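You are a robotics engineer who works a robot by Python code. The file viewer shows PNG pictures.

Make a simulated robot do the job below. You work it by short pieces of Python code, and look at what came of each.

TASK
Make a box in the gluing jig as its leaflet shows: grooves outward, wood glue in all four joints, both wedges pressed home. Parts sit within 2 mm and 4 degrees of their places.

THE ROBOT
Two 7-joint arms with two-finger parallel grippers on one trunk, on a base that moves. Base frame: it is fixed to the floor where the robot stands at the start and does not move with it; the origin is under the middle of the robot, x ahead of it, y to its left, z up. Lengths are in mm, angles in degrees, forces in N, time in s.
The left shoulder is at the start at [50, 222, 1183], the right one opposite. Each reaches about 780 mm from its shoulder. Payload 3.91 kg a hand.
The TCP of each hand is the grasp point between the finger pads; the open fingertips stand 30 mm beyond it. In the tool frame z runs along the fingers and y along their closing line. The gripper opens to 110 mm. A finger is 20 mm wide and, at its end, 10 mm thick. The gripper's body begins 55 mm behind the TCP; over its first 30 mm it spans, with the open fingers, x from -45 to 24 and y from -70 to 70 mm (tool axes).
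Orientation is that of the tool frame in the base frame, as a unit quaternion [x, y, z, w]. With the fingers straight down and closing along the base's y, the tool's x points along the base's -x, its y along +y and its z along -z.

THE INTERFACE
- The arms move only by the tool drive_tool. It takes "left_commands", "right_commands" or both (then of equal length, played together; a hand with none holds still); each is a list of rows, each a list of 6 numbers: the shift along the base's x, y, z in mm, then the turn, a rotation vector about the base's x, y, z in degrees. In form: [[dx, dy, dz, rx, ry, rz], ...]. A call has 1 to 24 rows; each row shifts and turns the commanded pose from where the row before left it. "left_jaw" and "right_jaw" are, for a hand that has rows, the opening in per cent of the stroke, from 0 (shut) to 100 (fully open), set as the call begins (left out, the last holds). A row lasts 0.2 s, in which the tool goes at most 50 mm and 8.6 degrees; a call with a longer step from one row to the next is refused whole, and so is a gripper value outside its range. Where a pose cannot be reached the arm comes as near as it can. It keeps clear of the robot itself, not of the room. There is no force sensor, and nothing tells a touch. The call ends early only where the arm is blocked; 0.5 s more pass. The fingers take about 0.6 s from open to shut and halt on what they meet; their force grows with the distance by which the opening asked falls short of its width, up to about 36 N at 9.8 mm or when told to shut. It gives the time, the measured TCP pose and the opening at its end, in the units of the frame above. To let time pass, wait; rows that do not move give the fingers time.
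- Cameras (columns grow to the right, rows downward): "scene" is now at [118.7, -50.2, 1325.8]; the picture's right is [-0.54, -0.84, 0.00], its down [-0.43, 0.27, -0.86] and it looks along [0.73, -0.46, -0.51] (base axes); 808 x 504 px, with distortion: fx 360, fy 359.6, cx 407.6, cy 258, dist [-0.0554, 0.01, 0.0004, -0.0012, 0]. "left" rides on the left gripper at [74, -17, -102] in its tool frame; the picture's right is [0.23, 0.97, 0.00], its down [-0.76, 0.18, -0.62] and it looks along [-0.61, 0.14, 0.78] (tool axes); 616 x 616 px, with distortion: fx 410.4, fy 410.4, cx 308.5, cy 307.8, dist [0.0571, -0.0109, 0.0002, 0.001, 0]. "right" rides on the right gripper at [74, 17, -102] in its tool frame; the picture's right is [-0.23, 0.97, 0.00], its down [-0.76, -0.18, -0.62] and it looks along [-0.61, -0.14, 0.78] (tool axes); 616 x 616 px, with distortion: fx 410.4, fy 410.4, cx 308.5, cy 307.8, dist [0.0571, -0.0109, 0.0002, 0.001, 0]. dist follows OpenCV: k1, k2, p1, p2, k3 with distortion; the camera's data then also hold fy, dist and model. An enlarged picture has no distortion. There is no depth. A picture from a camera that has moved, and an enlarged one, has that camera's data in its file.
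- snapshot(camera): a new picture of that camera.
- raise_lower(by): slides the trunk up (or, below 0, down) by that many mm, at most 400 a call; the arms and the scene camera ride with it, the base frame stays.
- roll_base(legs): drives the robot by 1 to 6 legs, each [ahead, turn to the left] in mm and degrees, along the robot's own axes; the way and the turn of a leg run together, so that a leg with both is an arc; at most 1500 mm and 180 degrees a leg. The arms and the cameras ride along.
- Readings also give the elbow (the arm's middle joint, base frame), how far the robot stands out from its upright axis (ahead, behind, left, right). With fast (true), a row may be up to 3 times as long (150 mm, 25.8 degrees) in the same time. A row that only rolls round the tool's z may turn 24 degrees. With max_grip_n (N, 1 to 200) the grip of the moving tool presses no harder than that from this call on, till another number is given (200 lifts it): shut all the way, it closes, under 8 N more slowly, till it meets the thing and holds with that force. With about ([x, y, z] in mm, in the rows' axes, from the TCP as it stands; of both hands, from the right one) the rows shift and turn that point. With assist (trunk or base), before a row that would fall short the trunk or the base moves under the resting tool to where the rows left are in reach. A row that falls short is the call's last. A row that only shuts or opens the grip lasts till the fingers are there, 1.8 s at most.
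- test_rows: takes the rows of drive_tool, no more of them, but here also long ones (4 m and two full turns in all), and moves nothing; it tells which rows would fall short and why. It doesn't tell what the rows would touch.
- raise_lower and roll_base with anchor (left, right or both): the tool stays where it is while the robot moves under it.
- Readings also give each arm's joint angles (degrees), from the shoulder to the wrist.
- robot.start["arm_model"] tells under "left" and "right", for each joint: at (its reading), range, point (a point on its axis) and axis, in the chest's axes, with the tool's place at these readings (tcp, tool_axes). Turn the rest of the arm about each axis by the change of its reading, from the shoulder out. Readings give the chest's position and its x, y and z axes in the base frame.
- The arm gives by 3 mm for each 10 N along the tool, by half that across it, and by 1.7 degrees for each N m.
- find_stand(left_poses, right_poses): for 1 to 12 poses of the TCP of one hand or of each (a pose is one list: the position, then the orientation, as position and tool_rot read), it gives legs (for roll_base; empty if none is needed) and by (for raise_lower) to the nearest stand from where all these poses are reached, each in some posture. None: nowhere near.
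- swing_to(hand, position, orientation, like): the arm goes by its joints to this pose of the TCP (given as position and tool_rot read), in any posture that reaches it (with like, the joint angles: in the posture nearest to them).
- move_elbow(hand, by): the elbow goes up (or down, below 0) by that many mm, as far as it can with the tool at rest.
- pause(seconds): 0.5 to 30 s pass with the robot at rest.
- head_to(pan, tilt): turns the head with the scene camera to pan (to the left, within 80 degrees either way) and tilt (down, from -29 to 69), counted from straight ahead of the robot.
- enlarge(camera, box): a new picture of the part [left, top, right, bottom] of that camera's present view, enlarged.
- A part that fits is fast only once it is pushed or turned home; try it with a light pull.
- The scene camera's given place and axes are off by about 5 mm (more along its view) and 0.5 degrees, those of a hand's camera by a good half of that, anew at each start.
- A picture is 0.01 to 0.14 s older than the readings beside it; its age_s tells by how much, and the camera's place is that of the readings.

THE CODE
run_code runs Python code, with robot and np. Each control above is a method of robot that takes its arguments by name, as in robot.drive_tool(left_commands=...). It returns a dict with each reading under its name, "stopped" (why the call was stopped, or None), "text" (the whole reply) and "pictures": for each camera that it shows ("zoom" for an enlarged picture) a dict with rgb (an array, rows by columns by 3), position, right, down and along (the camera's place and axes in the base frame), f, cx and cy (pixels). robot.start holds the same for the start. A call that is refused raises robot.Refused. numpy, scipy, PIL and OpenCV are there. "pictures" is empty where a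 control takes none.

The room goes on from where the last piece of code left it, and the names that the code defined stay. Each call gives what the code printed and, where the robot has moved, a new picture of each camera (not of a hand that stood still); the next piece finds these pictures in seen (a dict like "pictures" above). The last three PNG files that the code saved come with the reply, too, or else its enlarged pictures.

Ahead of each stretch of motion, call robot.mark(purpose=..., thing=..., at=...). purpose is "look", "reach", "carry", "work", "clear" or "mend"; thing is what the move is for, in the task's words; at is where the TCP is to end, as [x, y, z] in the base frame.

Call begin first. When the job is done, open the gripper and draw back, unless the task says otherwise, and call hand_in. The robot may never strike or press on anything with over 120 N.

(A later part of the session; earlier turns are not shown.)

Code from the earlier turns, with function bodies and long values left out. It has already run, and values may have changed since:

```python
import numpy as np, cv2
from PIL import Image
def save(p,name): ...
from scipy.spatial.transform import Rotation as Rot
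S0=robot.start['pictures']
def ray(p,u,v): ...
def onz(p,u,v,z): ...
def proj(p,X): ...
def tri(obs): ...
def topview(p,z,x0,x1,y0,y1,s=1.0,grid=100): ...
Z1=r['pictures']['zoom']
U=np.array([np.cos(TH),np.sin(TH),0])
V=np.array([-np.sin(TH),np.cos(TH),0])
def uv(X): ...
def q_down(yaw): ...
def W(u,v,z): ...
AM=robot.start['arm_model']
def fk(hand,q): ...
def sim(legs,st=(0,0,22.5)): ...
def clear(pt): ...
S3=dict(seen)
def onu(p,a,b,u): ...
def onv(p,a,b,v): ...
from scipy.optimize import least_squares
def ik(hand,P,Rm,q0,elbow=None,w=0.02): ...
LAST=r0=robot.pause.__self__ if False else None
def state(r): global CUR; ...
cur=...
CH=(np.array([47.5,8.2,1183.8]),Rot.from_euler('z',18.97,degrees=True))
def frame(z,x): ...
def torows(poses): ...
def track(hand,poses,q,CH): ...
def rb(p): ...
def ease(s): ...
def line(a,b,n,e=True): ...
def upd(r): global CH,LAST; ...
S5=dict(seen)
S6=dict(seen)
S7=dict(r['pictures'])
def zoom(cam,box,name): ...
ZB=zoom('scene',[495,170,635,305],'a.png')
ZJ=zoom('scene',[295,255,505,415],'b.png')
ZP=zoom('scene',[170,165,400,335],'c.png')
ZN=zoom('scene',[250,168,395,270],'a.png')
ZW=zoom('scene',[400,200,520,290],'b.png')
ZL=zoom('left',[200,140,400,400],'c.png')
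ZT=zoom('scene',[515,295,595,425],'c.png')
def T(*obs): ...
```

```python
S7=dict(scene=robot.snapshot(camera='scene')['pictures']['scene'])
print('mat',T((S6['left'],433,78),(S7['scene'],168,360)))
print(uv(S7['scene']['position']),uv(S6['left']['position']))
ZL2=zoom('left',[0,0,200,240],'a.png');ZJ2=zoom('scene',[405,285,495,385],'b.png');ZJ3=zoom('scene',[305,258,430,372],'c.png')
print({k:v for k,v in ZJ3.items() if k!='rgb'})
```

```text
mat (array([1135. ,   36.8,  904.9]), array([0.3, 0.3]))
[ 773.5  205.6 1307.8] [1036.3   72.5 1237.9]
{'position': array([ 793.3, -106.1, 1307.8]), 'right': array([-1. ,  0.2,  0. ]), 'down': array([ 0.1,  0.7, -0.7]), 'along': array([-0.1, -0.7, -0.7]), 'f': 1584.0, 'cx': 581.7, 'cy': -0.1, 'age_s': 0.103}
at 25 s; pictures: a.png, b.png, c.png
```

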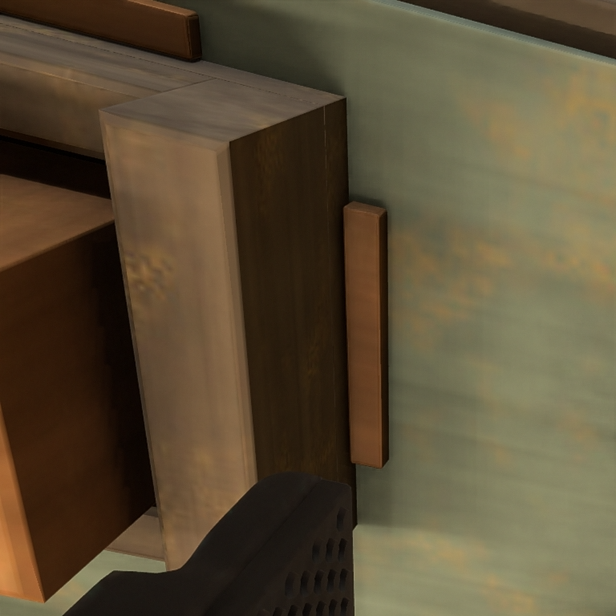

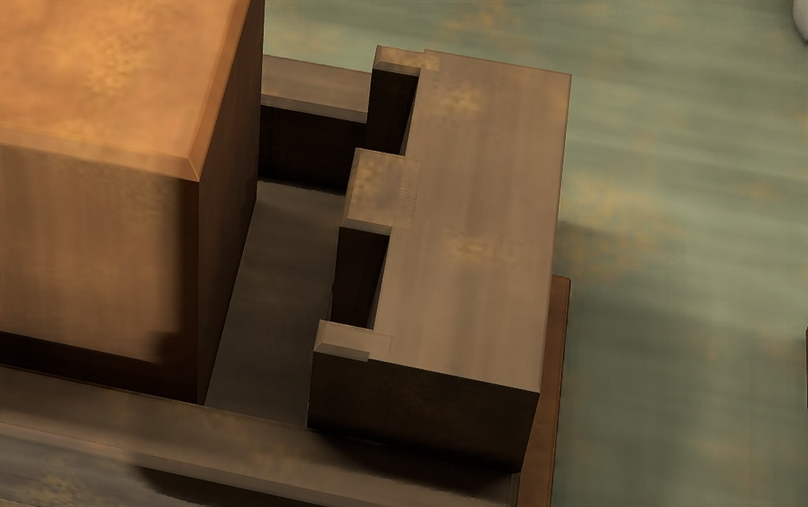

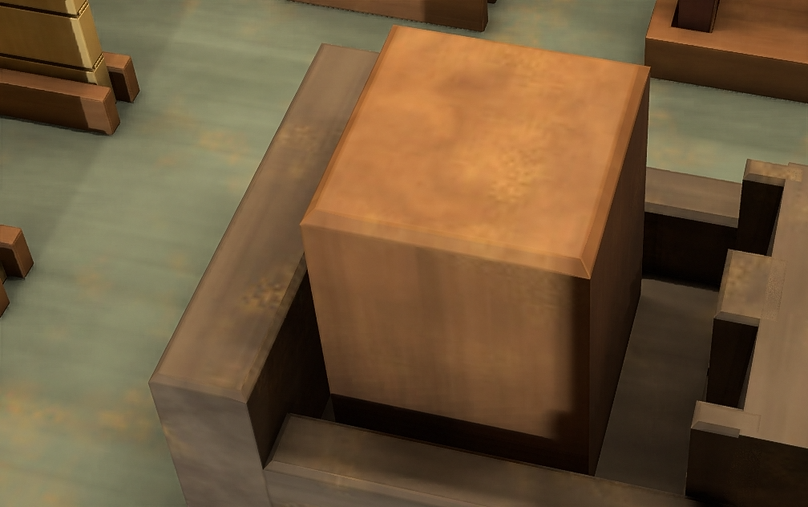

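```python
np.set_printoptions(precision=2,suppress=True,linewidth=160)
print(repr(ZJ3['right'].tolist()),ZL['position'].tolist())
PAR={}   # name:[value,prior,sigma]
def par(**k):
    for n,(v,s) in k.items(): PAR[n]=[float(v),float(v),float(s)]
for c,st,sr in (('scene',5,0.5),('left',3,0.3),('right',3,0.3)):
    for i in range(3): par(**{f'{c}t{i}':(0,st),f'{c}r{i}':(0,sr)})
def vals(): return {n:v[0] for n,v in PAR.items()}
def corr(p,cam,m=None,stand=None):
    m=m or vals()
    Rc=np.stack([p['right'],p['down'],p['along']],1)
    Rc=Rot.from_matrix(Rc).as_matrix()
    pos=np.array(p['position'])+Rc@np.array([m[f'{cam}t{i}'] for i in range(3)])
    Rc=Rc@Rot.from_rotvec(np.radians([m[f'{cam}r{i}'] for i in range(3)])).as_matrix()
    if stand:
        pos=pos+np.array([m[stand+'x'],m[stand+'y'],m[stand+'z']])
        Rc=Rot.from_rotvec(np.radians([m[stand+'a'],m[stand+'b'],m[stand+'c']])).as_matrix()@Rc
    q=dict(p);q.update(position=pos,right=Rc[:,0],down=Rc[:,1],along=Rc[:,2]);return q
def addstand(s,st=0.4,sr=0.06):
    par(**{s+k:(0,st) for k in 'xyz'},**{s+k:(0,sr) for k in 'abc'})
def loc(m,o,a,b,z):
    y=np.radians(m[o+'_yaw']);return W(m[o+'_u']+a*np.cos(y)-b*np.sin(y),m[o+'_v']+a*np.sin(y)+b*np.cos(y),z)
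par(J_u=(859,20),J_v=(-45,20),J_yaw=(0,3),ca=(35,5),cb=(35,5),zc=(1022,20),af=(70,10),afi=(44,10),bf=(60,10),zf=(982,20),ab=(-107,10),bb=(44,5),zb=(984,20),zm=(905,20),zfl=(920,20),ch=(3,1))
par(P1_u=(1066,20),P1_v=(-52,20),P1_yaw=(0,2),P2_u=(1066,20),P2_v=(-128,20),P2_yaw=(0,2),P3_u=(1066,20),P3_v=(-208,20),P3_yaw=(0,2),P4_u=(940,20),P4_v=(-208,20),P4_yaw=(0,2),
    ww=(43,5),wn=(35,5),ht=(4,1),zt=(1045,20),zs=(1033,20),sw=(23,5))
par(PL_u=(672,20),PL_v=(-44,20),PL_yaw=(0,3),plt=(7,3),plw=(43,5),plz=(998,20))
OBS=[]  # (pic,cam,stand,[(fn,u,v)],sigma px)
def J(e): return eval('lambda m:loc(m,"J",'+','.join(_s(x) for x in e.split(','))+')')
import re
def _s(x): return re.sub(r'([a-zA-Z_][a-zA-Z_0-9]*)',r'm["\1"]',x)
def O(o,e): return eval('lambda m:loc(m,"%s",'%o+','.join(_s(x) for x in e.split(','))+')')
def ob(p,cam,stand,L,sig=1.5): OBS.append((p,cam,stand,[(O(*s.split(':')) if isinstance(s,str) else s,a,b,str(s)) for s,a,b in L],sig))
addstand('s0',1.0,0.1);addstand('s7');addstand('l6')
ob(ZJ3,'scene','s7',[('J:-ca,cb,zc',590,278),('J:-ca,-cb,zc',651,67),('J:ca,cb,zc',300,225),('J:-ca+ch,cb-ch,zc+ch',582,258),('J:ca-ch,-cb+ch,zc+ch',396,26),('J:-ca,-cb,zfl',640,278),('J:af,bf,zf',149,383),('J:afi,bf,zf',246,403)])
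ob(ZJ2,'scene','s7',[('J:-ca,cb,zc',199,181),('J:ab,bb,zb',540,392),('J:ab,-bb,zb',572,74),('J:-ca,-cb,zfl',257,180)])
ob(ZJ,'scene','s7',[('J:ab,bf,zm',614,495),('J:af,bf,zm',159,393)],2.5)
ob(ZL2,'left','l6',[('J:af,bf,zf',230,141),('J:afi,bf,zf',99,110),('J:af,bf,zm',347,97),('J:af,-bf,zm',358,525),('J:ca,-cb,zc',47,600)])
ob(Z1,'scene','s0',[('J:-ca,cb,zc',299,108),('J:-ca,-cb,zc',432,98),('J:ab,bb,zb',299,237),('J:ab,-bb,zb',472,221),('J:ab,bf,zm',277,367),('J:ab,-bf,zm',505,344),
   ('PL:-plt,plw,plz',297,304),('PL:-plt,-plw,plz',489,286),('PL:-plt,plw,zm',312,466),('PL:-plt,-plw,zm',492,446)])
ob(ZT,'scene','s7',[('PL:-plt,plw,plz',458,310),('PL:plt,plw,plz',391,298),('PL:-plt,-plw,plz',430,51),('PL:-plt,plw,zm',363,469),('PL:plt,plw,zm',307,458),('PL:plt,-plw,zm',302,212)])
ob(ZL,'left','l6',[('P1:-ww,ht,zt',155,261),('P1:-ww,-ht,zt',153,292),('P1:ww,ht,zt',512,332),('P1:ww,-ht,zt',503,357),('P2:-ww,ht,zt',123,500),('P2:-ww,-ht,zt',121,519),('P2:ww,ht,zt',420,547),('P2:ww,-ht,zt',415,564),
   ('P1:-sw,ht,zs',248,255),('P1:sw,ht,zs',423,290),('P2:-sw,ht,zs',201,485),('P2:sw,ht,zs',349,510)])
ob(ZP,'scene','s7',[('P1:-ww,ht,zt',296,255),('P1:-ww,-ht,zt',305,241),('P1:ww,ht,zt',98,225),('P1:ww,-ht,zt',124,201),('P2:-ww,ht,zt',392,142),('P2:-ww,-ht,zt',401,129)],4)
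ob(ZN,'scene','s7',[('P2:-ww,ht,zt',192,213),('P2:-ww,-ht,zt',205,196),('P3:-wn,ht,zt',299,60),('P3:-wn,-ht,zt',308,47),('P3:wn,ht,zt',79,30),('P3:wn,-ht,zt',93,19),
   ('P4:-wn,ht,zt',686,108),('P4:-wn,-ht,zt',692,95),('P4:wn,ht,zt',449,79),('P4:wn,-ht,zt',458,66)],2)
EXTRA=[]
def solve(free=None,verbose=True):
    names=[n for n in PAR if free is None or free(n)]
    base=vals()
    def res(x,det=False):
        m=dict(base);m.update(zip(names,x));out=[];D=[]
        for p,cam,stand,L,sig in OBS:
            q=corr(p,cam,m,stand);e=proj(q,[f(m) for f,*_ in L])-np.array([[a,b] for _,a,b,_ in L])
            out.append(e.ravel()/sig);D+= [(l[3],cam,ee) for l,ee in zip(L,e) if np.hypot(*ee)>2.2*sig]
        for f in EXTRA: out.append(np.atleast_1d(f(m)))
        out.append(np.array([(m[n]-PAR[n][1])/PAR[n][2] for n in names]))
        return D if det else np.concatenate(out)
    s=least_squares(res,[base[n] for n in names],loss='soft_l1',f_scale=1.5,x_scale=[min(PAR[n][2],1) for n in names])
    sd=np.sqrt(np.diag(np.linalg.inv(s.jac.T@s.jac)))
    for n,x in zip(names,s.x): PAR[n][0]=x
    if verbose:
        print('cost',s.cost,len(s.fun));print(res(s.x,True))
    global SD
    SD=dict(zip(names,sd))
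def show(f): print('; '.join(f'{n}={PAR[n][0]:.2f}±{SD.get(n,0):.2f}' for n in PAR if f(n)))
solve();show(lambda n:True)
```

```text
[-0.9887, 0.1501, 0.0] [985.0, -329.8, 1237.9]
cost 20.15111247298606 202
[('P1:ww,-ht,zt', 'scene', array([-12.19,   7.67]))]
scenet0=0.40±2.49; scener0=-0.37±0.17; scenet1=0.42±2.64; scener1=0.32±0.20; scenet2=1.09±2.93; scener2=0.25±0.17; leftt0=-0.29±2.39; leftr0=0.15±0.19; leftt1=-0.05±2.27; leftr1=0.11±0.22; leftt2=-1.26±2.41; leftr2=-0.00±0.21; rightt0=-0.00±3.00; rightr0=0.00±0.30; rightt1=-0.00±3.00; rightr1=0.00±0.30; rightt2=-0.00±3.00; rightr2=-0.00±0.30; J_u=859.20±1.74; J_v=-49.60±1.79; J_yaw=0.45±0.24; ca=35.29±0.27; cb=35.17±0.29; zc=1015.42±2.68; af=69.21±0.53; afi=43.78±0.43; bf=61.50±0.41; zf=976.95±2.76; ab=-109.28±0.70; bb=44.10±0.36; zb=978.42±2.80; zm=901.52±2.94; zfl=926.97±2.95; ch=2.79±0.23; P1_u=1067.22±2.28; P1_v=-53.69±2.12; P1_yaw=0.27±0.39; P2_u=1067.63±2.27; P2_v=-132.63±2.29; P2_yaw=0.47±0.48; P3_u=1068.17±2.32; P3_v=-212.21±2.55; P3_yaw=-0.17±0.77; P4_u=948.93±1.83; P4_v=-212.46±2.37; P4_yaw=0.47±0.79; ww=43.66±0.37; wn=35.85±0.35; ht=3.89±0.16; zt=1040.78±2.75; zs=1029.62±2.83; sw=22.34±0.30; PL_u=670.19±1.80; PL_v=-45.82±1.71; PL_yaw=0.05±0.34; plt=8.06±0.17; plw=43.38±0.31; plz=993.13±2.73; s0x=0.02±0.99; s0y=-0.02±0.98; s0z=-0.12±0.92; s0a=-0.01±0.09; s0b=-0.00±0.09; s0c=0.00±0.09; s7x=-0.00±0.40; s7y=-0.00±0.40; s7z=0.01±0.39; s7a=0.01±0.06; s7b=-0.00±0.06; s7c=-0.01±0.06; l6x=-0.00±0.40; l6y=0.01±0.40; l6z=0.02±0.40; l6a=0.00±0.06; l6b=-0.00±0.06; l6c=0.00±0.06
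at 25 s; pictures: none, as the robot has not moved
```

```python
Zv=np.array([0,0,1.])
def dirv(a,pitch=0):
    a=np.radians(a);p=np.radians(pitch);return np.cos(p)*(np.cos(a)*U+np.sin(a)*V)-np.sin(p)*Zv
def Rv(psi): return frame(-Zv,dirv(psi))
def Rflat(phi,s):   # s=+1: tool y up
    z=dirv(phi);return frame(z,np.cross(s*Zv,z))
def chain(start,wps,n=6):
    out=[start]
    for w in wps: out+=line(out[-1],w,n,False)[1:]
    return out
def rep(hand,wps,q=None,start=None,n=6,ch=None):
    q=q if q is not None else LAST[hand+'_joint angles']
    ps=chain(start or cur[hand],wps,n);tr=track(hand,ps,q,ch or CH)
    for i in range(n,len(ps),n):
        seg=tr[i-n+1:i+1];print('  ',uv(ps[i][0]).round(),tr[i][0].round(),'maxerr %.1f'%max(t[1] for t in seg),'elbow',uv(tr[i][2]).round())
    return tr[-1][0]
for psi,s in ((180,-1),(0,1)):
  for phi in (-150,):
    print(psi,phi)
    G=(W(890,-90,1150),Rflat(phi,s))
    rep('left',[(W(1067,-54,1038),Rv(psi)),(W(1067,-54,1100),Rv(psi)),G,(W(899,-50,1170),Rv(psi-90)),(W(899,-50,1060),Rv(psi-90))])
    rep('left',[(W(1067,-132,1038),Rv(psi)),(W(1067,-132,1100),Rv(psi)),G,(W(820,-50,1170),Rv(psi+90)),(W(820,-50,1060),Rv(psi+90))])
```

```text
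180 -150
   [1067.  -54. 1038.] [ 107.   71. -100.  115.   97.  -93.  134.] maxerr 0.0 elbow [1251.  168. 1212.]
   [1067.  -54. 1100.] [ 113.   69.  -96.  112.  103. -101.  134.] maxerr 0.0 elbow [1247.  164. 1229.]
   [ 890.  -90. 1150.] [ 40.  75. -43. 129. 140. -12.  30.] maxerr 0.0 elbow [1259.  207. 1122.]
   [ 899.  -50. 1170.] [ 101.   38.  -69.  107.  108. -114.   74.] maxerr 0.0 elbow [1145.   40. 1239.]
   [ 899.  -50. 1060.] [  89.   43.  -76.  116.   96. -103.   74.] maxerr 0.0 elbow [1163.   47. 1185.]
   [1067. -132. 1038.] [ 104.   59. -101.   96.   97.  -91.  126.] maxerr 0.0 elbow [1220.  112. 1221.]
   [1067. -132. 1100.] [110.  57. -98.  92. 101. -99. 125.] maxerr 0.0 elbow [1215.  111. 1242.]
   [ 890.  -90. 1150.] [ 39.  74. -42. 129. 139. -13.  32.] maxerr 0.0 elbow [1258.  207. 1120.]
   [ 820.  -50. 1170.] [ 153.   12. -147.   93.  164.  -71.  172.] maxerr 175.3 elbow [1029.  132. 1437.]
   [ 820.  -50. 1060.] [ 137.   19. -147.  101.  164.  -51.  172.] maxerr 151.0 elbow [1061.   73. 1381.]
0 -150
   [1067.  -54. 1038.] [102.  72. -95. 115.  96. -94. -46.] maxerr 0.0 elbow [1251.  167. 1205.]
   [1067.  -54. 1100.] [ 108.   69.  -91.  112.  102. -103.  -46.] maxerr 0.0 elbow [1247.  161. 1222.]
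   [ 890.  -90. 1150.] [  39.   74.  -41.  129.  138.  -13. -147.] maxerr 0.0 elbow [1258.  207. 1119.]
   [ 899.  -50. 1170.] [ 101.   38.  -68.  107.  108. -114. -106.] maxerr 0.0 elbow [1144.   38. 1235.]
   [ 899.  -50. 1060.] [  88.   43.  -74.  116.   95. -103. -106.] maxerr 0.0 elbow [1162.   46. 1181.]
   [1067. -132. 1038.] [100.  59. -95.  96.  95. -93. -54.] maxerr 0.0 elbow [1221.  112. 1210.]
   [1067. -132. 1100.] [ 106.   58.  -92.   92.   99. -101.  -54.] maxerr 0.0 elbow [1216.  108. 1231.]
   [ 890.  -90. 1150.] [  37.   74.  -39.  129.  136.  -13. -146.] maxerr 0.0 elbow [1257.  208. 1116.]
   [ 820.  -50. 1170.] [ 160.    5. -145.  101.  164.  -66.   39.] maxerr 175.3 elbow [ 987.  164. 1458.]
   [ 820.  -50. 1060.] [ 150.    2. -147.  110.  156.  -47.   45.] maxerr 0.0 elbow [ 974.  113. 1431.]
at 25 s; pictures: none, as the robot has not moved
```

```python
ZF0a=zoom('left',[60,170,180,290],'a.png');ZF0b=zoom('left',[410,245,530,365],'b.png');TF0=(cur['left'],LAST['left_gripper_width'])
def nrows(a,b,vmax=35,wmax=7.0):
    d=np.linalg.norm(b[0]-a[0]);ang=np.degrees((b[1]*a[1].inv()).magnitude())
    return max(1,int(np.ceil(max(d/vmax,ang/wmax)*1.25)))
CMD={h:cur[h] for h in cur}
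def go(hand,poses,test=True,**kw):
    rows=torows(poses);r=None
    if test:
        for k in range(0,1):
            if len(rows)<=24:
                t=robot.test_rows(**{hand+'_commands':rows})['text']
                if 'every row is in reach' not in t: print('NOT MOVED',t);return None
    for k in range(0,len(rows),24):
        r=upd(robot.drive_tool(**{hand+'_commands':rows[k:k+24]},**(kw if k==0 else {})))
        if r['stopped'] or 'short' in r['text']: print(r['text']);break
    CMD[hand]=poses[-1]
    P,R=cur[hand]
    print(hand,'at',uv(P),'err',uv(P-poses[-1][0]),'roterr',uv(np.degrees((R*poses[-1][1].inv()).as_rotvec())),'w',r[hand+'_gripper_width'],'q',np.round(r[hand+'_joint angles']),'t',r['t'])
    return r
m=vals()
tgt=(W(m['P1_u'],m['P1_v'],1088),Rv(180.4))
robot.mark(purpose='reach',thing='wide panel for the back',at=list(tgt[0].round()))
r=go('left',line(cur['left'],tgt,nrows(cur['left'],tgt,wmax=8.4)),left_jaw=40)
```

```text
left at [1066.8   -54.07 1087.3 ] err [-0.42 -0.38 -0.7 ] roterr [ 0.11  0.02 -0.16] w 44.3 q [ 110.   70.  -96.  113.  102. -100.  134.] t 28.4
at 28 s; pictures: scene, left, a.png, b.png
```

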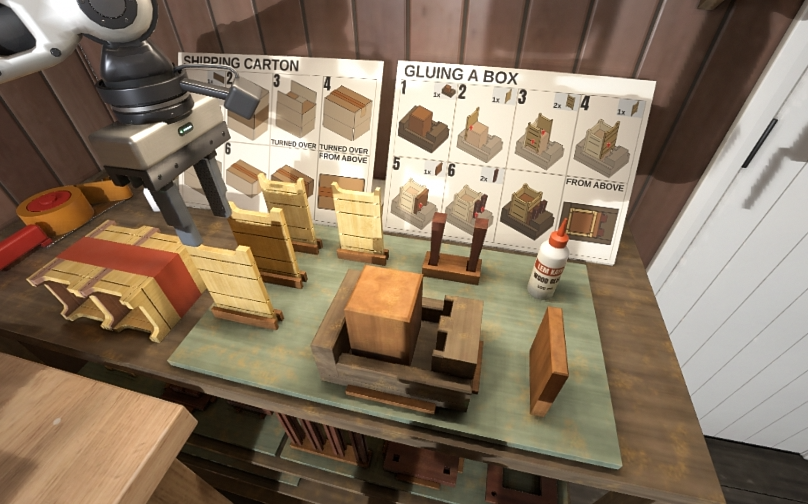

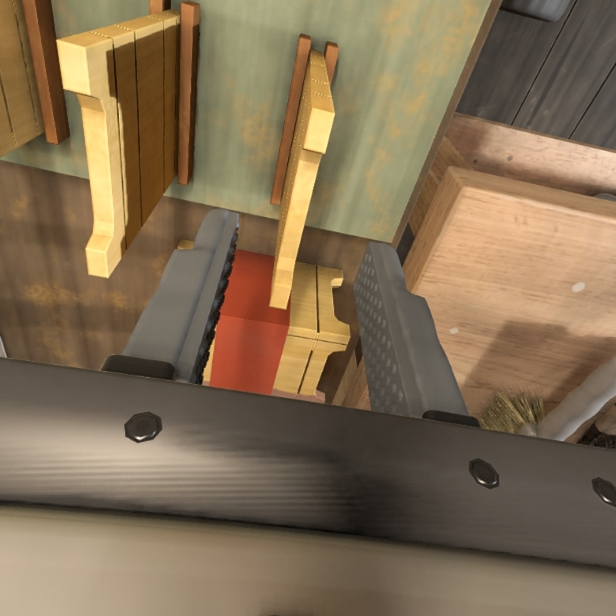

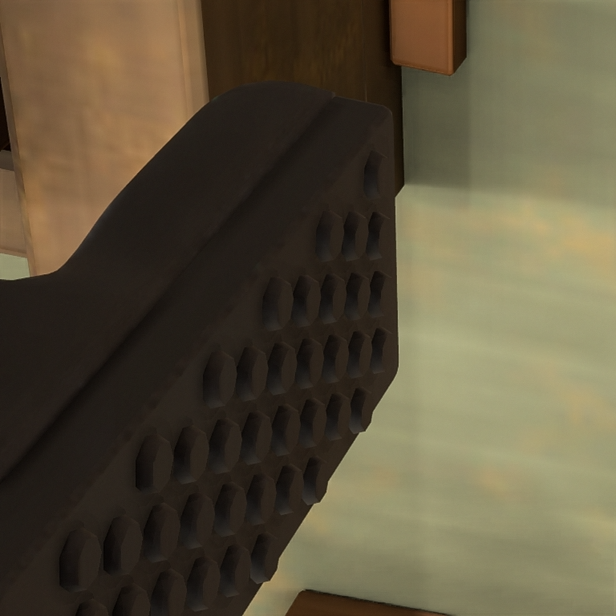

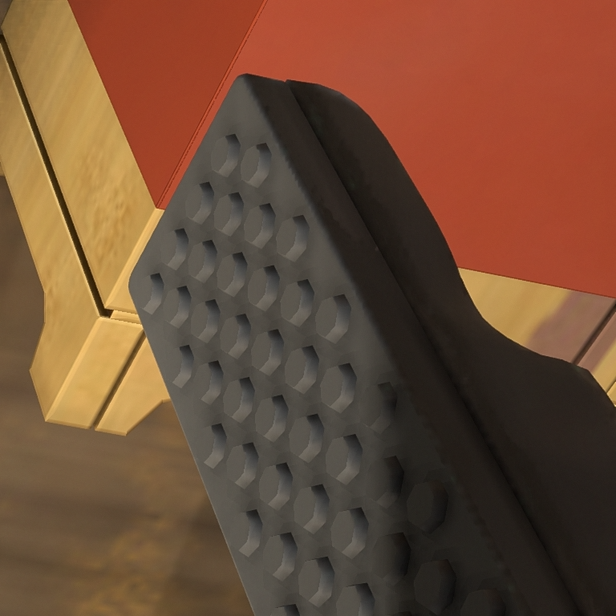

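```python
S8=dict(seen);TF1=(cur['left'],LAST['left_gripper_width'])
ZL3=zoom('left',[205,85,405,325],'a.png');ZL4=zoom('left',[0,25,230,285],'b.png');ZS3=zoom('scene',[150,185,260,270],'c.png')
```

```text
at 28 s; pictures: a.png, b.png, c.png
```

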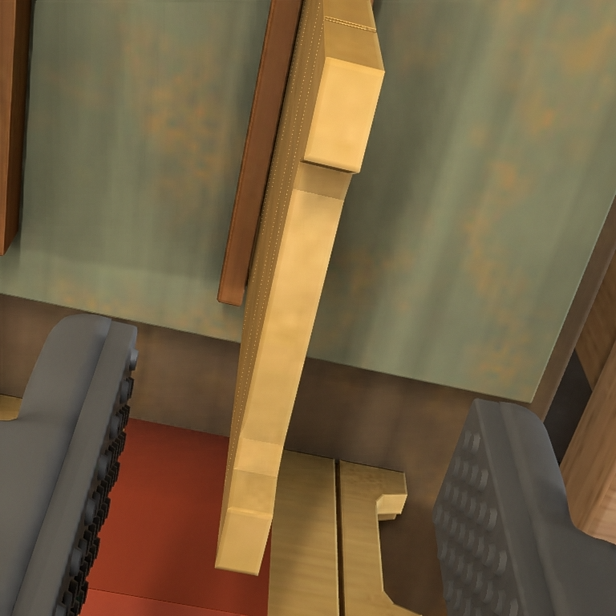

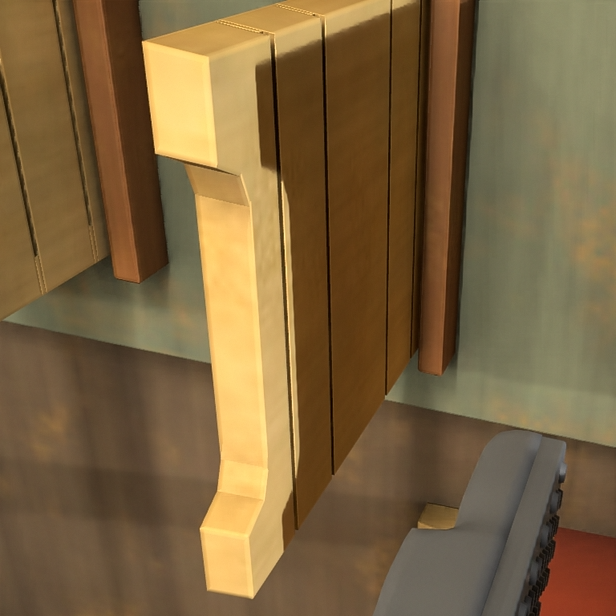

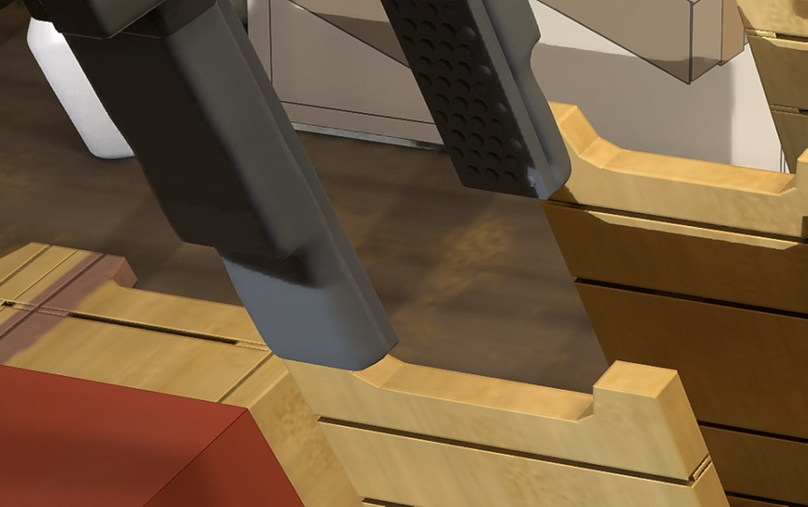

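```python
par(fx=(10,0.7),fo=(0.7,1),fz=(30,0.4))
def FP(TF,sx,sy,stand=None):
    (P,R),w=TF
    def f(m):
        X=P+R.apply([sx*m['fx'],sy*(w/2+m['fo']),m['fz']])
        return X
    return f
# fingers in the hand's own camera do not depend on the pose reading
ob(ZF0a,'left',None,[(FP(TF0,1,-1),394,108),(FP(TF0,-1,-1),400,376)],4)
ob(ZF0b,'left',None,[(FP(TF0,1,1),243,71),(FP(TF0,-1,1),126,282)],4)
ob(ZL3,'left',None,[(FP(TF1,1,-1),139,325),(FP(TF1,1,1),476,398),(FP(TF1,-1,1),432,513)],3)
addstand('l8');addstand('s8')
ob(ZS3,'scene','s8',[(FP(TF1,1,-1),541,200),(FP(TF1,-1,-1),463,186),(FP(TF1,1,1),399,344)],3)
ob(ZS3,'scene','s8',[('P1:-ww,ht,zt',656,397),('P1:-ww,-ht,zt',677,370),('P1:-sw,ht,zs',578,422)],2.5)
ob(ZL3,'left','l8',[('P1:-ww,-ht,zt',325,57),('P1:-ww,ht,zt',385,70),('P1:ww,-ht,zt',215,568),('P1:ww,ht,zt',258,575),('P1:-sw,-ht,zs',293,189),('P1:-sw,ht,zs',343,198)])
ob(ZL4,'left','l8',[('P2:-ww,-ht,zt',142,41),('P2:-ww,ht,zt',209,56),('P2:ww,-ht,zt',208,591),('P2:ww,ht,zt',253,599),('P2:-sw,ht,zs',250,206),('P2:-sw,-ht,zs',196,194),('P2:sw,ht,zs',268,468)])
solve();show(lambda n:not re.match(r'[sl]\d',n))
# does the hand picture's place agree with the TCP reading?
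for p,(TP,w) in ((ZL3,TF1),(ZF0a,TF0)):
    print(TP[1].inv().apply(p['position']-TP[0]),TP[1].inv().apply(p['along'])*100,TP[1].inv().apply(p['right'])*100)
```

```text
cost 37.246185321728106 269
[('P1:ww,-ht,zt', 'scene', array([-13.33,   9.12])), ('<function FP.<locals>.f at 0x7feb629ced40>', 'left', array([ 4.13, -5.8 ]))]
scenet0=-1.13±1.61; scener0=-0.47±0.17; scenet1=3.73±1.38; scener1=0.44±0.15; scenet2=5.33±1.60; scener2=0.35±0.13; leftt0=1.90±0.49; leftr0=0.04±0.14; leftt1=-3.46±0.48; leftr1=0.05±0.16; leftt2=3.07±0.87; leftr2=-0.02±0.12; rightt0=-0.00±3.00; rightr0=0.00±0.30; rightt1=0.00±3.00; rightr1=-0.00±0.30; rightt2=0.00±3.00; rightr2=0.00±0.30; J_u=860.47±0.83; J_v=-50.43±0.62; J_yaw=0.32±0.17; ca=35.38±0.23; cb=35.25±0.23; zc=1009.12±0.93; af=69.40±0.43; afi=43.85±0.38; bf=61.78±0.33; zf=970.65±1.05; ab=-109.53±0.55; bb=44.14±0.30; zb=971.99±1.08; zm=895.13±1.18; zfl=920.24±1.26; ch=2.82±0.23; P1_u=1069.58±0.43; P1_v=-55.29±0.38; P1_yaw=0.51±0.20; P2_u=1070.21±0.49; P2_v=-135.26±0.61; P2_yaw=0.51±0.20; P3_u=1070.30±0.90; P3_v=-215.08±1.25; P3_yaw=-0.25±0.76; P4_u=950.50±0.77; P4_v=-215.12±1.22; P4_yaw=0.40±0.78; ww=44.08±0.22; wn=36.01±0.31; ht=3.99±0.06; zt=1033.44±0.70; zs=1022.34±0.74; sw=22.57±0.16; PL_u=671.10±1.45; PL_v=-46.00±0.92; PL_yaw=-0.06±0.30; plt=8.06±0.17; plw=43.40±0.25; plz=987.04±1.02; fx=9.68±0.16; fo=0.75±0.28; fz=29.86±0.41
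[  72.98  -16.69 -103.4 ] [-60.61  14.31  78.23] [22.84 97.35 -0.11]
[  73.59  -15.66 -102.6 ] [-60.69  14.04  78.23] [22.62 97.41  0.07]
at 28 s; pictures: none, as the robot has not moved
```

```python
print(S7['scene']['position'],S8['scene']['position'],S7['scene']['along']*100,S8['scene']['along']*100)
print(LAST['text'])
sn=robot.snapshot(camera='right');print(sn.keys(),sn['pictures']['right']['position'],S6['right']['position'],sn['pictures']['right']['along']*100,S6['right']['along']*100)
print(LAST['left_tool_rot'],LAST['left_position'])
data=[(S0['left'],[403.2,-10.3,1171.2],robot.start['left_tool_rot']),(S3['left'],[432.4,130.7,1169.7],[-0.166,0.986,0,0]),(S5['left'],[263.2,398.7,1135.8],[-0.166,0.986,0,0]),(S6['left'],[971.6,-403.7,1135.4],[0.831,0.556,0,0]),(S8['left'],LAST['left_position'],LAST['left_tool_rot']),
 (S0['right'],[130.4,-465.4,1191.8],robot.start['right_tool_rot']),(S3['right'],[324.6,-389.9,1191.3],[-0.165,0.986,0,0.001]),(S5['right'],[236.6,-360.1,1130.5],[-0.165,0.986,0,0.001]),(S6['right'],[422.0,119.2,1131.3],[0.832,0.555,0,0.001])]
for p,P,q in data:
    R=Rot.from_quat(q).inv();print(R.apply(p['position']-P),R.apply(p['along'])*100,R.apply(p['right'])*100)
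```

```text
[ 793.3 -106.1 1307.8] [ 793.3 -106.2 1309.7] [-11.17 -73.54 -66.83] [-11.16 -73.54 -66.84]
t: 28.4
left_position: [964.9, -458.2, 1087.3]
left_tool_rot: [0.193, 0.981, 0.001, 0.0]
left_gripper_width: 44.3
left_joint angles: [110.3, 69.9, -95.5, 112.6, 101.8, -99.9, 133.8]
left_elbow: [1214.3, -325.7, 1226.3]
right_position: [421.8, 119.2, 1131.3]
right_tool_rot: [0.832, 0.555, 0.0, 0.001]
right_gripper_width: 110.1
right_joint angles: [123.5, 0.8, 59.8, 141.7, 47.4, 79.8, 32.3]
right_elbow: [482.9, -161.2, 1355.8]
left joints allow a turn about the tool's z of: [300.0, -40.0]
trunk travel left (down, up): [-425.0, 57.0]
robot x, y, heading: [821.5, 15.1, -112.9]
stands out: [439.0, 293.0, 559.0, 479.0]
chest position: [821.2, 15.0, 1183.6]
chest axes: [[-0.3845, -0.9231, -0.0001], [0.9231, -0.3845, 0.0], [0.0, 0.0, 1.0]]
head pan, tilt: [14.0, 41.9]
dict_keys(['stopped', 'text', 'taken', 'pictures']) [ 465.4  180.3 1231.7] [ 465.5  180.3 1231.7] [-36.45 -50.49 -78.25] [-36.46 -50.49 -78.25]
[0.193, 0.981, 0.001, 0.0] [964.9, -458.2, 1087.3]
[  71.83  -16.36 -101.1 ] [-60.72  14.12  78.19] [22.65 97.41 -0.01]
[  70.96  -17.85 -102.2 ] [-60.81  13.9   78.16] [22.52 97.42  0.2 ]
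[  71.15  -18.1  -101.1 ] [-60.72  14.03  78.2 ] [22.58 97.41  0.06]
[  73.68  -15.7  -102.5 ] [-60.68  14.07  78.23] [22.63 97.41  0.04]
[  72.98  -16.69 -103.4 ] [-60.61  14.31  78.23] [22.84 97.35 -0.11]
[  74.7    17.3  -102.25] [-60.58 -14.34  78.26] [-22.82  97.36   0.18]
[  74.08   19.52 -102.55] [-60.59 -14.19  78.28] [-22.66  97.4    0.12]
[  73.42   18.97 -100.85] [-60.61 -14.17  78.26] [-22.92  97.33  -0.13]
[  73.01   16.86 -100.45] [-60.53 -14.4   78.29] [-22.85  97.35   0.26]
at 28 s; pictures: none, as the robot has not moved
```

```python
def mount(hand):
    s=1 if hand=='left' else -1
    al=np.array([-0.6065,0.1418*s,0.7823]);al/=np.linalg.norm(al)
    ri=np.array([0.2277*s,0.9737,0]);ri-=al*(ri@al);ri/=np.linalg.norm(ri)
    return np.array([74,-17*s,-102.]),Rot.from_matrix(np.stack([ri,np.cross(al,ri),al],1))
def toolpose(p,hand):
    t,Rm=mount(hand);Rc=Rot.from_matrix(np.stack([p['right'],p['down'],p['along']],1));R=Rc*Rm.inv()
    return np.array(p['position'])-R.apply(t),R
TF0=(toolpose(ZF0a,'left'),109.7);TF1=(toolpose(ZL3,'left'),44.3)
OBS[:]=[o for o in OBS if 'FP' not in o[3][0][3]]
ob(ZF0a,'left',None,[(FP(TF0,1,-1),394,108),(FP(TF0,-1,-1),400,376)],4)
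ob(ZF0b,'left',None,[(FP(TF0,1,1),243,71),(FP(TF0,-1,1),126,282)],4)
ob(ZL3,'left',None,[(FP(TF1,1,-1),139,325),(FP(TF1,1,1),476,398),(FP(TF1,-1,1),432,513)],3)
ob(ZS3,'scene','s8',[(FP(TF1,1,-1),541,200),(FP(TF1,-1,-1),463,186),(FP(TF1,1,1),399,344)],3)
solve();show(lambda n:not re.match(r'[sl]\d',n))
print(uv(TF1[0][0]),uv(np.degrees((TF1[0][1]*Rv(180.4).inv()).as_rotvec())),uv(TF0[0][0]),uv(np.array([971.6,-403.7,1135.4])))
```

```text
cost 29.73174536066459 269
[('P1:ww,-ht,zt', 'scene', array([-12.6 ,   8.73]))]
scenet0=-2.06±1.60; scener0=-0.44±0.17; scenet1=3.16±1.37; scener1=0.44±0.15; scenet2=4.33±1.57; scener2=0.35±0.13; leftt0=2.65±0.48; leftr0=0.09±0.14; leftt1=-2.27±0.47; leftr1=0.05±0.16; leftt2=2.90±0.83; leftr2=0.05±0.11; rightt0=0.00±3.00; rightr0=-0.00±0.30; rightt1=-0.00±3.00; rightr1=0.00±0.30; rightt2=0.00±3.00; rightr2=-0.00±0.30; J_u=861.34±0.81; J_v=-50.06±0.60; J_yaw=0.31±0.17; ca=35.40±0.23; cb=35.25±0.24; zc=1010.17±0.91; af=69.39±0.43; afi=43.88±0.38; bf=61.70±0.32; zf=971.64±1.04; ab=-109.58±0.54; bb=44.18±0.30; zb=973.07±1.06; zm=896.11±1.17; zfl=921.38±1.25; ch=2.81±0.23; P1_u=1070.02±0.41; P1_v=-54.69±0.35; P1_yaw=0.43±0.19; P2_u=1070.54±0.47; P2_v=-134.27±0.57; P2_yaw=0.47±0.20; P3_u=1070.75±0.89; P3_v=-214.11±1.23; P3_yaw=-0.26±0.76; P4_u=951.09±0.75; P4_v=-214.12±1.19; P4_yaw=0.39±0.78; ww=43.86±0.21; wn=35.97±0.31; ht=3.97±0.06; zt=1035.05±0.69; zs=1024.01±0.72; sw=22.46±0.15; PL_u=671.87±1.42; PL_v=-45.66±0.90; PL_yaw=-0.08±0.29; plt=8.07±0.17; plw=43.44±0.25; plz=988.03±1.01; fx=9.77±0.14; fo=0.85±0.26; fz=29.88±0.41
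[1067.77  -53.59 1088.7 ] [ 0.17  0.04 -0.12] [1053.14   -1.78 1135.9 ] [1052.13   -1.15 1135.4 ]
at 28 s; pictures: none, as the robot has not moved
```

```python
def snap(cam): return robot.snapshot(camera=cam)['pictures'][cam]
def now(hand): return toolpose(snap(hand),hand)
def go(hand,poses,test=True,**kw):
    rows=torows(poses);r=None
    if test and len(rows)<=24:
        t=robot.test_rows(**{hand+'_commands':rows})['text']
        if 'every row is in reach' not in t: print('NOT MOVED',t);raise RuntimeError('reach')
    for k in range(0,len(rows),24):
        r=upd(robot.drive_tool(**{hand+'_commands':rows[k:k+24]},**(kw if k==0 else {})))
        if r['stopped'] or 'short' in r['text']: print(r['text']);raise RuntimeError('stopped')
    P,R=now(hand)
    print(hand,'at',uv(P),'err',uv(P-poses[-1][0]),'roterr',uv(np.degrees((R*poses[-1][1].inv()).as_rotvec())),'w',r[hand+'_gripper_width'],'q',np.round(r[hand+'_joint angles']),'t',r['t'])
    return r
def moveto(hand,tgt,n=None,**kw):
    a=now(hand);return go(hand,line(a,tgt,n or nrows(a,tgt)),**kw)
def jaw(hand,pct,**kw):
    r=upd(robot.drive_tool(**{hand+'_commands':[[0]*6],hand+'_jaw':pct},**kw));print(hand,'width',r[hand+'_gripper_width'],r['stopped'],'t',r['t']);return r
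m=vals()
tgt=(W(m['P1_u'],m['P1_v'],m['zs']+3),Rv(180.4))
robot.mark(purpose='reach',thing='wide panel for the back',at=list(tgt[0].round()))
moveto('left',tgt,4)
jaw('left',0)
```

```text
left at [1071.58  -53.54 1026.26] err [ 1.56  1.15 -0.75] roterr [ 0.25  0.02 -0.36] w 44.3 q [103.  72. -98. 115.  95. -92. 133.] t 29.5
left width 7.2 None t 30.3
at 30 s; pictures: scene, left
```

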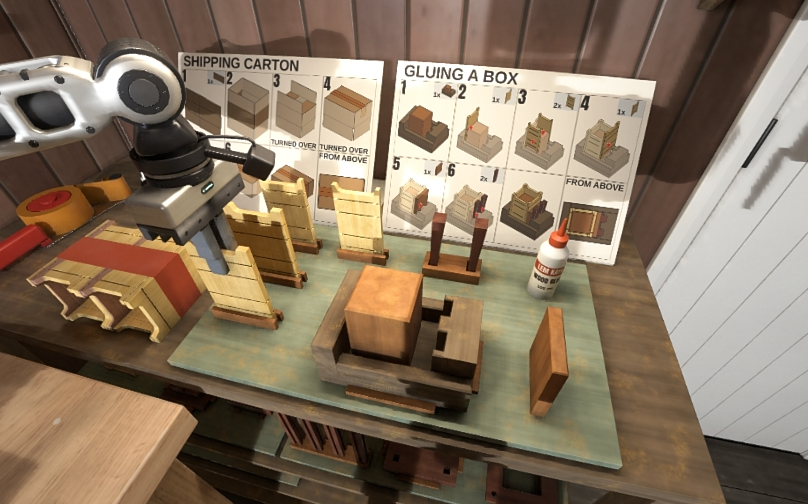

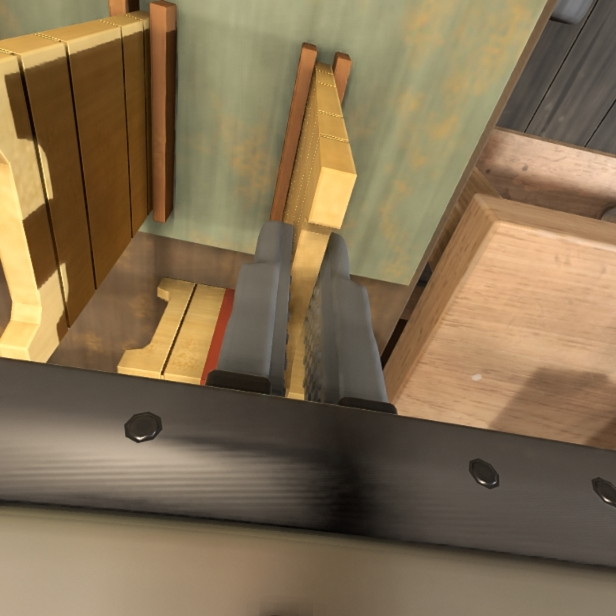

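```python
ZG1=zoom('left',[270,30,390,260],'a.png')
ZBo=zoom('scene',[505,210,595,305],'b.png')
def C(p,cam,st=None): return corr(p,cam,None,st)
print(T((C(Z1,'scene','s0'),743,177),(C(ZB,'scene','s7'),405,180)))
print(T((C(Z1,'scene','s0'),743,177),(C(ZB,'scene','s7'),405,180),(C(S3['right'],'right'),225,364)))
```

```text
(array([ 662.53, -205.09, 1033.08]), array([0.07, 0.07]))
(array([ 661.81, -206.21, 1031.72]), array([1.85, 0.68, 2.19]))
at 30 s; pictures: a.png, b.png
```

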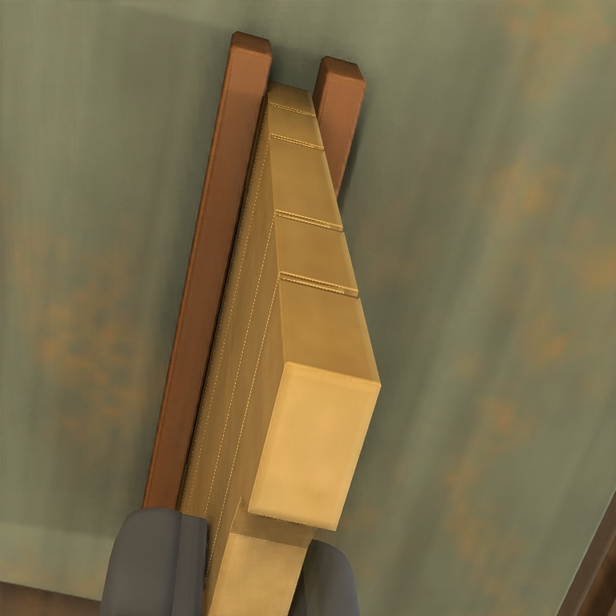

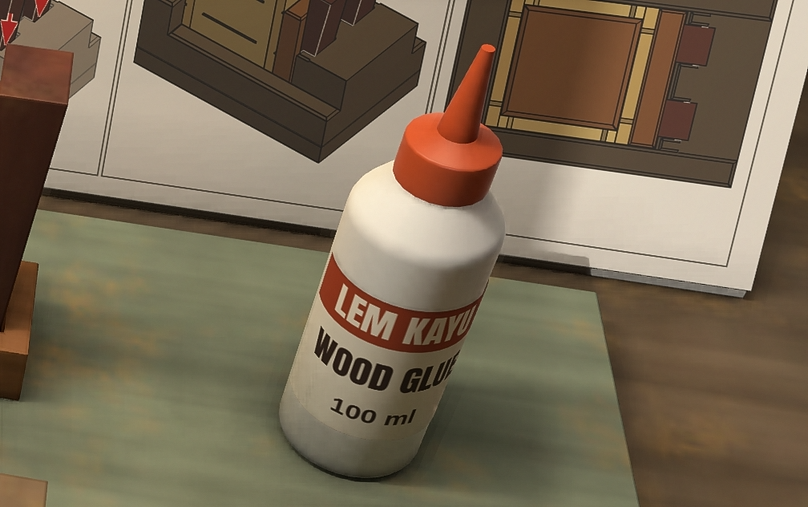

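```python
def draw(p,polys,name=None,col=(0,255,255),im=None):
    im=p['rgb'].copy() if im is None else im
    for P in polys:
        q=proj(p,np.array(P))
        cv2.polylines(im,[np.round(q*16).astype(np.int32)],False,col,1,cv2.LINE_AA,4)
    if name: Image.fromarray(im).save(name)
    return im
def circ(u,v,z,r): return [W(u+r*np.cos(a),v+r*np.sin(a),z) for a in np.linspace(0,2*np.pi,40)]
m=vals();bu,bv=662.5,-205.1
draw(C(ZBo,'scene','s7'),[circ(bu,bv,m['zm']+h,r) for h,r in ((0,19),(45,19),(80,19),(95,11.5),(107,11.5),(137,1.5))],'a.png')
def Rb(yaw,pitch,roll=0): return frame(dirv(yaw,pitch),Zv)*Rot.from_euler('z',roll,degrees=True)
rng=np.random.default_rng(0)
def sols(hand,pose,n=25,ch=None):
    ch=ch or CH;rg=np.array(AM[hand]['range']);out=[]
    for i in range(n):
        q,e,el=ik(hand,ch[1].inv().apply(pose[0]-ch[0]),(ch[1].inv()*pose[1]).as_matrix(),rng.uniform(rg[:,0],rg[:,1]))
        if e<0.5: out.append((min((q-rg[:,0]).min(),(rg[:,1]-q).min()),q,uv(ch[1].apply(el)+ch[0])))
    return sorted(out,key=lambda s:-s[0])
for yaw in (-25,-45):
    print(yaw)
    for s in sols('right',(W(bu,bv,945),Rb(yaw,15)))[:8]: print(round(s[0]),s[1].round(),s[2].round())
```

```text
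-25
56 [ 55.  46. -75.  88. -34.  24. -85.] [ 328.   97. 1061.]
56 [ 54.  46. -73.  88. -36.  24. -84.] [ 329.   99. 1058.]
56 [ 50.  45. -67.  88. -44.  26. -79.] [ 332.  104. 1046.]
56 [ 51.  46. -69.  88. -42.  26. -80.] [ 331.  103. 1049.]
56 [ 46.  44. -61.  88. -51.  29. -74.] [ 337.  110. 1033.]
56 [ 43.  43. -57.  88. -56.  31. -71.] [ 341.  114. 1024.]
45 [  74.   47. -102.   88.   12.   21. -120.] [ 327.   71. 1118.]
41 [ 23.  18. -14.  88. -96.  60. -61.] [441. 149. 930.]
-45
43 [  51.   48.  -76.  101.    7.   -9. -123.] [ 321.  111. 1055.]
33 [  37.   44.  -56.  101. -131.   14.    5.] [ 336.  135. 1009.]
31 [  81.   46. -116.  101.  123.   21.  139.] [ 328.   64. 1142.]
28 [ 68.  49. -98. 101. 136.  13. 117.] [ 318.   86. 1101.]
27 [  12.    4.   -4.  101. -125.   55.  -46.] [509. 196. 898.]
23 [  87.   44. -124.  101.  120.   24.  146.] [ 335.   54. 1160.]
19 [  90.   43. -128.  101.  -60.  -27.  -31.] [ 341.   49. 1170.]
19 [ 12.  -4.   3. 102.  51. -61. 128.] [549. 196. 898.]
at 30 s; pictures: a.png
```

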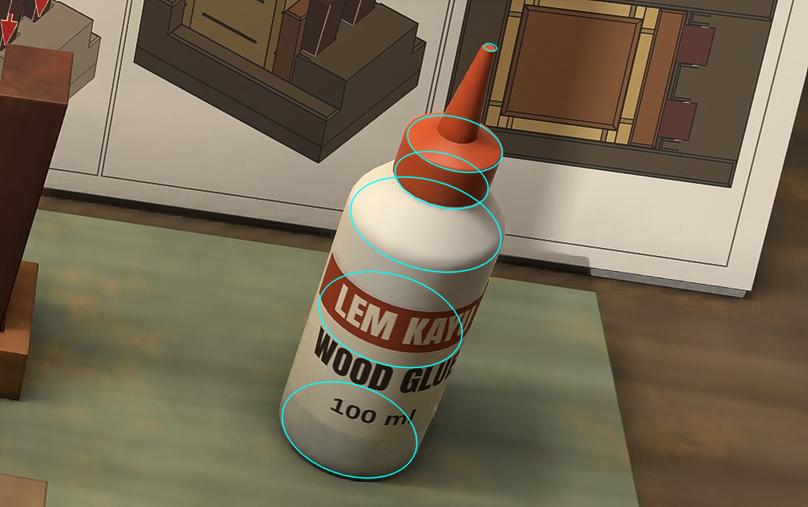

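```python
GY,GP,GH=-25,12,46
Rg=Rb(GY,GP);Pg=W(bu,bv,m['zm']+GH)
TIP=Rg.inv().apply([0,0,137-GH]);print(TIP)
pre=(Pg-Rg.apply([0,0,120])+[0,0,40],Rg)
Rglue=Rb(-20,22,-165)
def tippose(X,R): return (X-R.apply(TIP),R)
for q0 in ([50,45,-67,100,136,-26,100],):
    q,e,el=ik('right',CH[1].inv().apply(pre[0]-CH[0]),(CH[1].inv()*pre[1]).as_matrix(),np.array(q0,float));print(q,e,uv(pre[0]))
    qpre=q
    rep('right',[(Pg,Rg),(Pg+[0,0,120],Rg),(W(760,-190,1170),Rb(-20,18,-60)),tippose(W(880,-160,1150),Rb(-20,22,-120)),tippose(W(905,-140,1127),Rglue),tippose(W(830,-215,1127),Rglue),tippose(W(850,-80,1127),Rglue),tippose(W(775,-160,1127),Rglue)],q=q,start=pre)
qa=np.array(LAST['right_joint angles'])
def swingsim(qa,qb):
    for s in np.linspace(0,1,11):
        P,R,pts=fk('right',qa+(qb-qa)*s);w=lambda x:uv(CH[1].apply(x)+CH[0]).round()
        print('  tcp',w(P),'wrist',w(pts[5]),'elbow',w(pts[3]),'cam',w(P+R@[90,17,-105]))
swingsim(qa,qpre)
```

```text
[ 89.01  -0.   -18.92]
[ 42.    66.22 -55.76  99.97 150.61 -35.45  93.86] 6.506213315379586e-05 [ 556.12 -155.49 1007.06]
   [ 662. -205.  942.] [ 47.  44. -65.  86. 142. -27.  94.] maxerr 0.0 elbow [ 336.  109. 1035.]
   [ 662. -205. 1062.] [ 67.  52. -74.  98. 137. -24. 117.] maxerr 0.0 elbow [ 308.   94. 1111.]
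   [ 760. -190. 1170.] [ 88.  39. -79.  98. 111. -30.  98.] maxerr 0.0 elbow [ 358.   36. 1178.]
   [ 886. -244. 1184.] [ 90.  11. -75.  69. 104. -38.  40.] maxerr 0.0 elbow [ 494.  -17. 1189.]
   [ 944. -179. 1200.] [ 96.   7. -81.  79.  89. -33.  21.] maxerr 0.0 elbow [ 513.  -17. 1217.]
   [ 869. -254. 1200.] [ 90.  11. -71.  67. 104. -42.  -8.] maxerr 0.0 elbow [ 490.  -17. 1188.]
   [ 889. -119. 1200.] [ 95.  20. -79. 102.  76. -36.  38.] maxerr 0.0 elbow [ 446.   -6. 1210.]
   [ 814. -199. 1200.] [ 89.  27. -71.  90.  99. -40.   5.] maxerr 0.0 elbow [ 413.    4. 1183.]
  tcp [ 344.  271. 1128.] wrist [ 344.  271. 1318.] elbow [ 509.   36. 1356.] cam [ 362.  361. 1233.]
  tcp [ 281.  335. 1187.] wrist [ 348.  276. 1354.] elbow [ 477.   19. 1321.] cam [ 362.  382. 1290.]
  tcp [ 255.  385. 1292.] wrist [ 362.  264. 1392.] elbow [ 447.   10. 1284.] cam [ 380.  382. 1355.]
  tcp [ 274.  387. 1424.] wrist [ 383.  232. 1426.] elbow [ 418.    9. 1245.] cam [ 409.  353. 1416.]
  tcp [ 331.  323. 1543.] wrist [ 407.  179. 1445.] elbow [ 391.   16. 1207.] cam [ 443.  297. 1464.]
  tcp [ 411.  200. 1609.] wrist [ 430.  111. 1442.] elbow [ 365.   31. 1172.] cam [ 476.  218. 1487.]
  tcp [ 491.   47. 1594.] wrist [ 447.   37. 1410.] elbow [ 341.   52. 1142.] cam [ 503.  124. 1479.]
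  tcp [ 552.  -93. 1498.] wrist [ 453.  -31. 1348.] elbow [ 319.   79. 1117.] cam [ 519.   28. 1436.]
  tcp [ 583. -182. 1342.] wrist [ 446.  -79. 1259.] elbow [ 299.  111. 1100.] cam [ 521.  -58. 1356.]
  tcp [ 582. -202. 1166.] wrist [ 424.  -97. 1154.] elbow [ 281.  145. 1091.] cam [ 506. -117. 1246.]
  tcp [ 556. -155. 1007.] wrist [ 388.  -77. 1047.] elbow [ 265.  180. 1091.] cam [ 473. -135. 1117.]
at 30 s; pictures: none, as the robot has not moved
```

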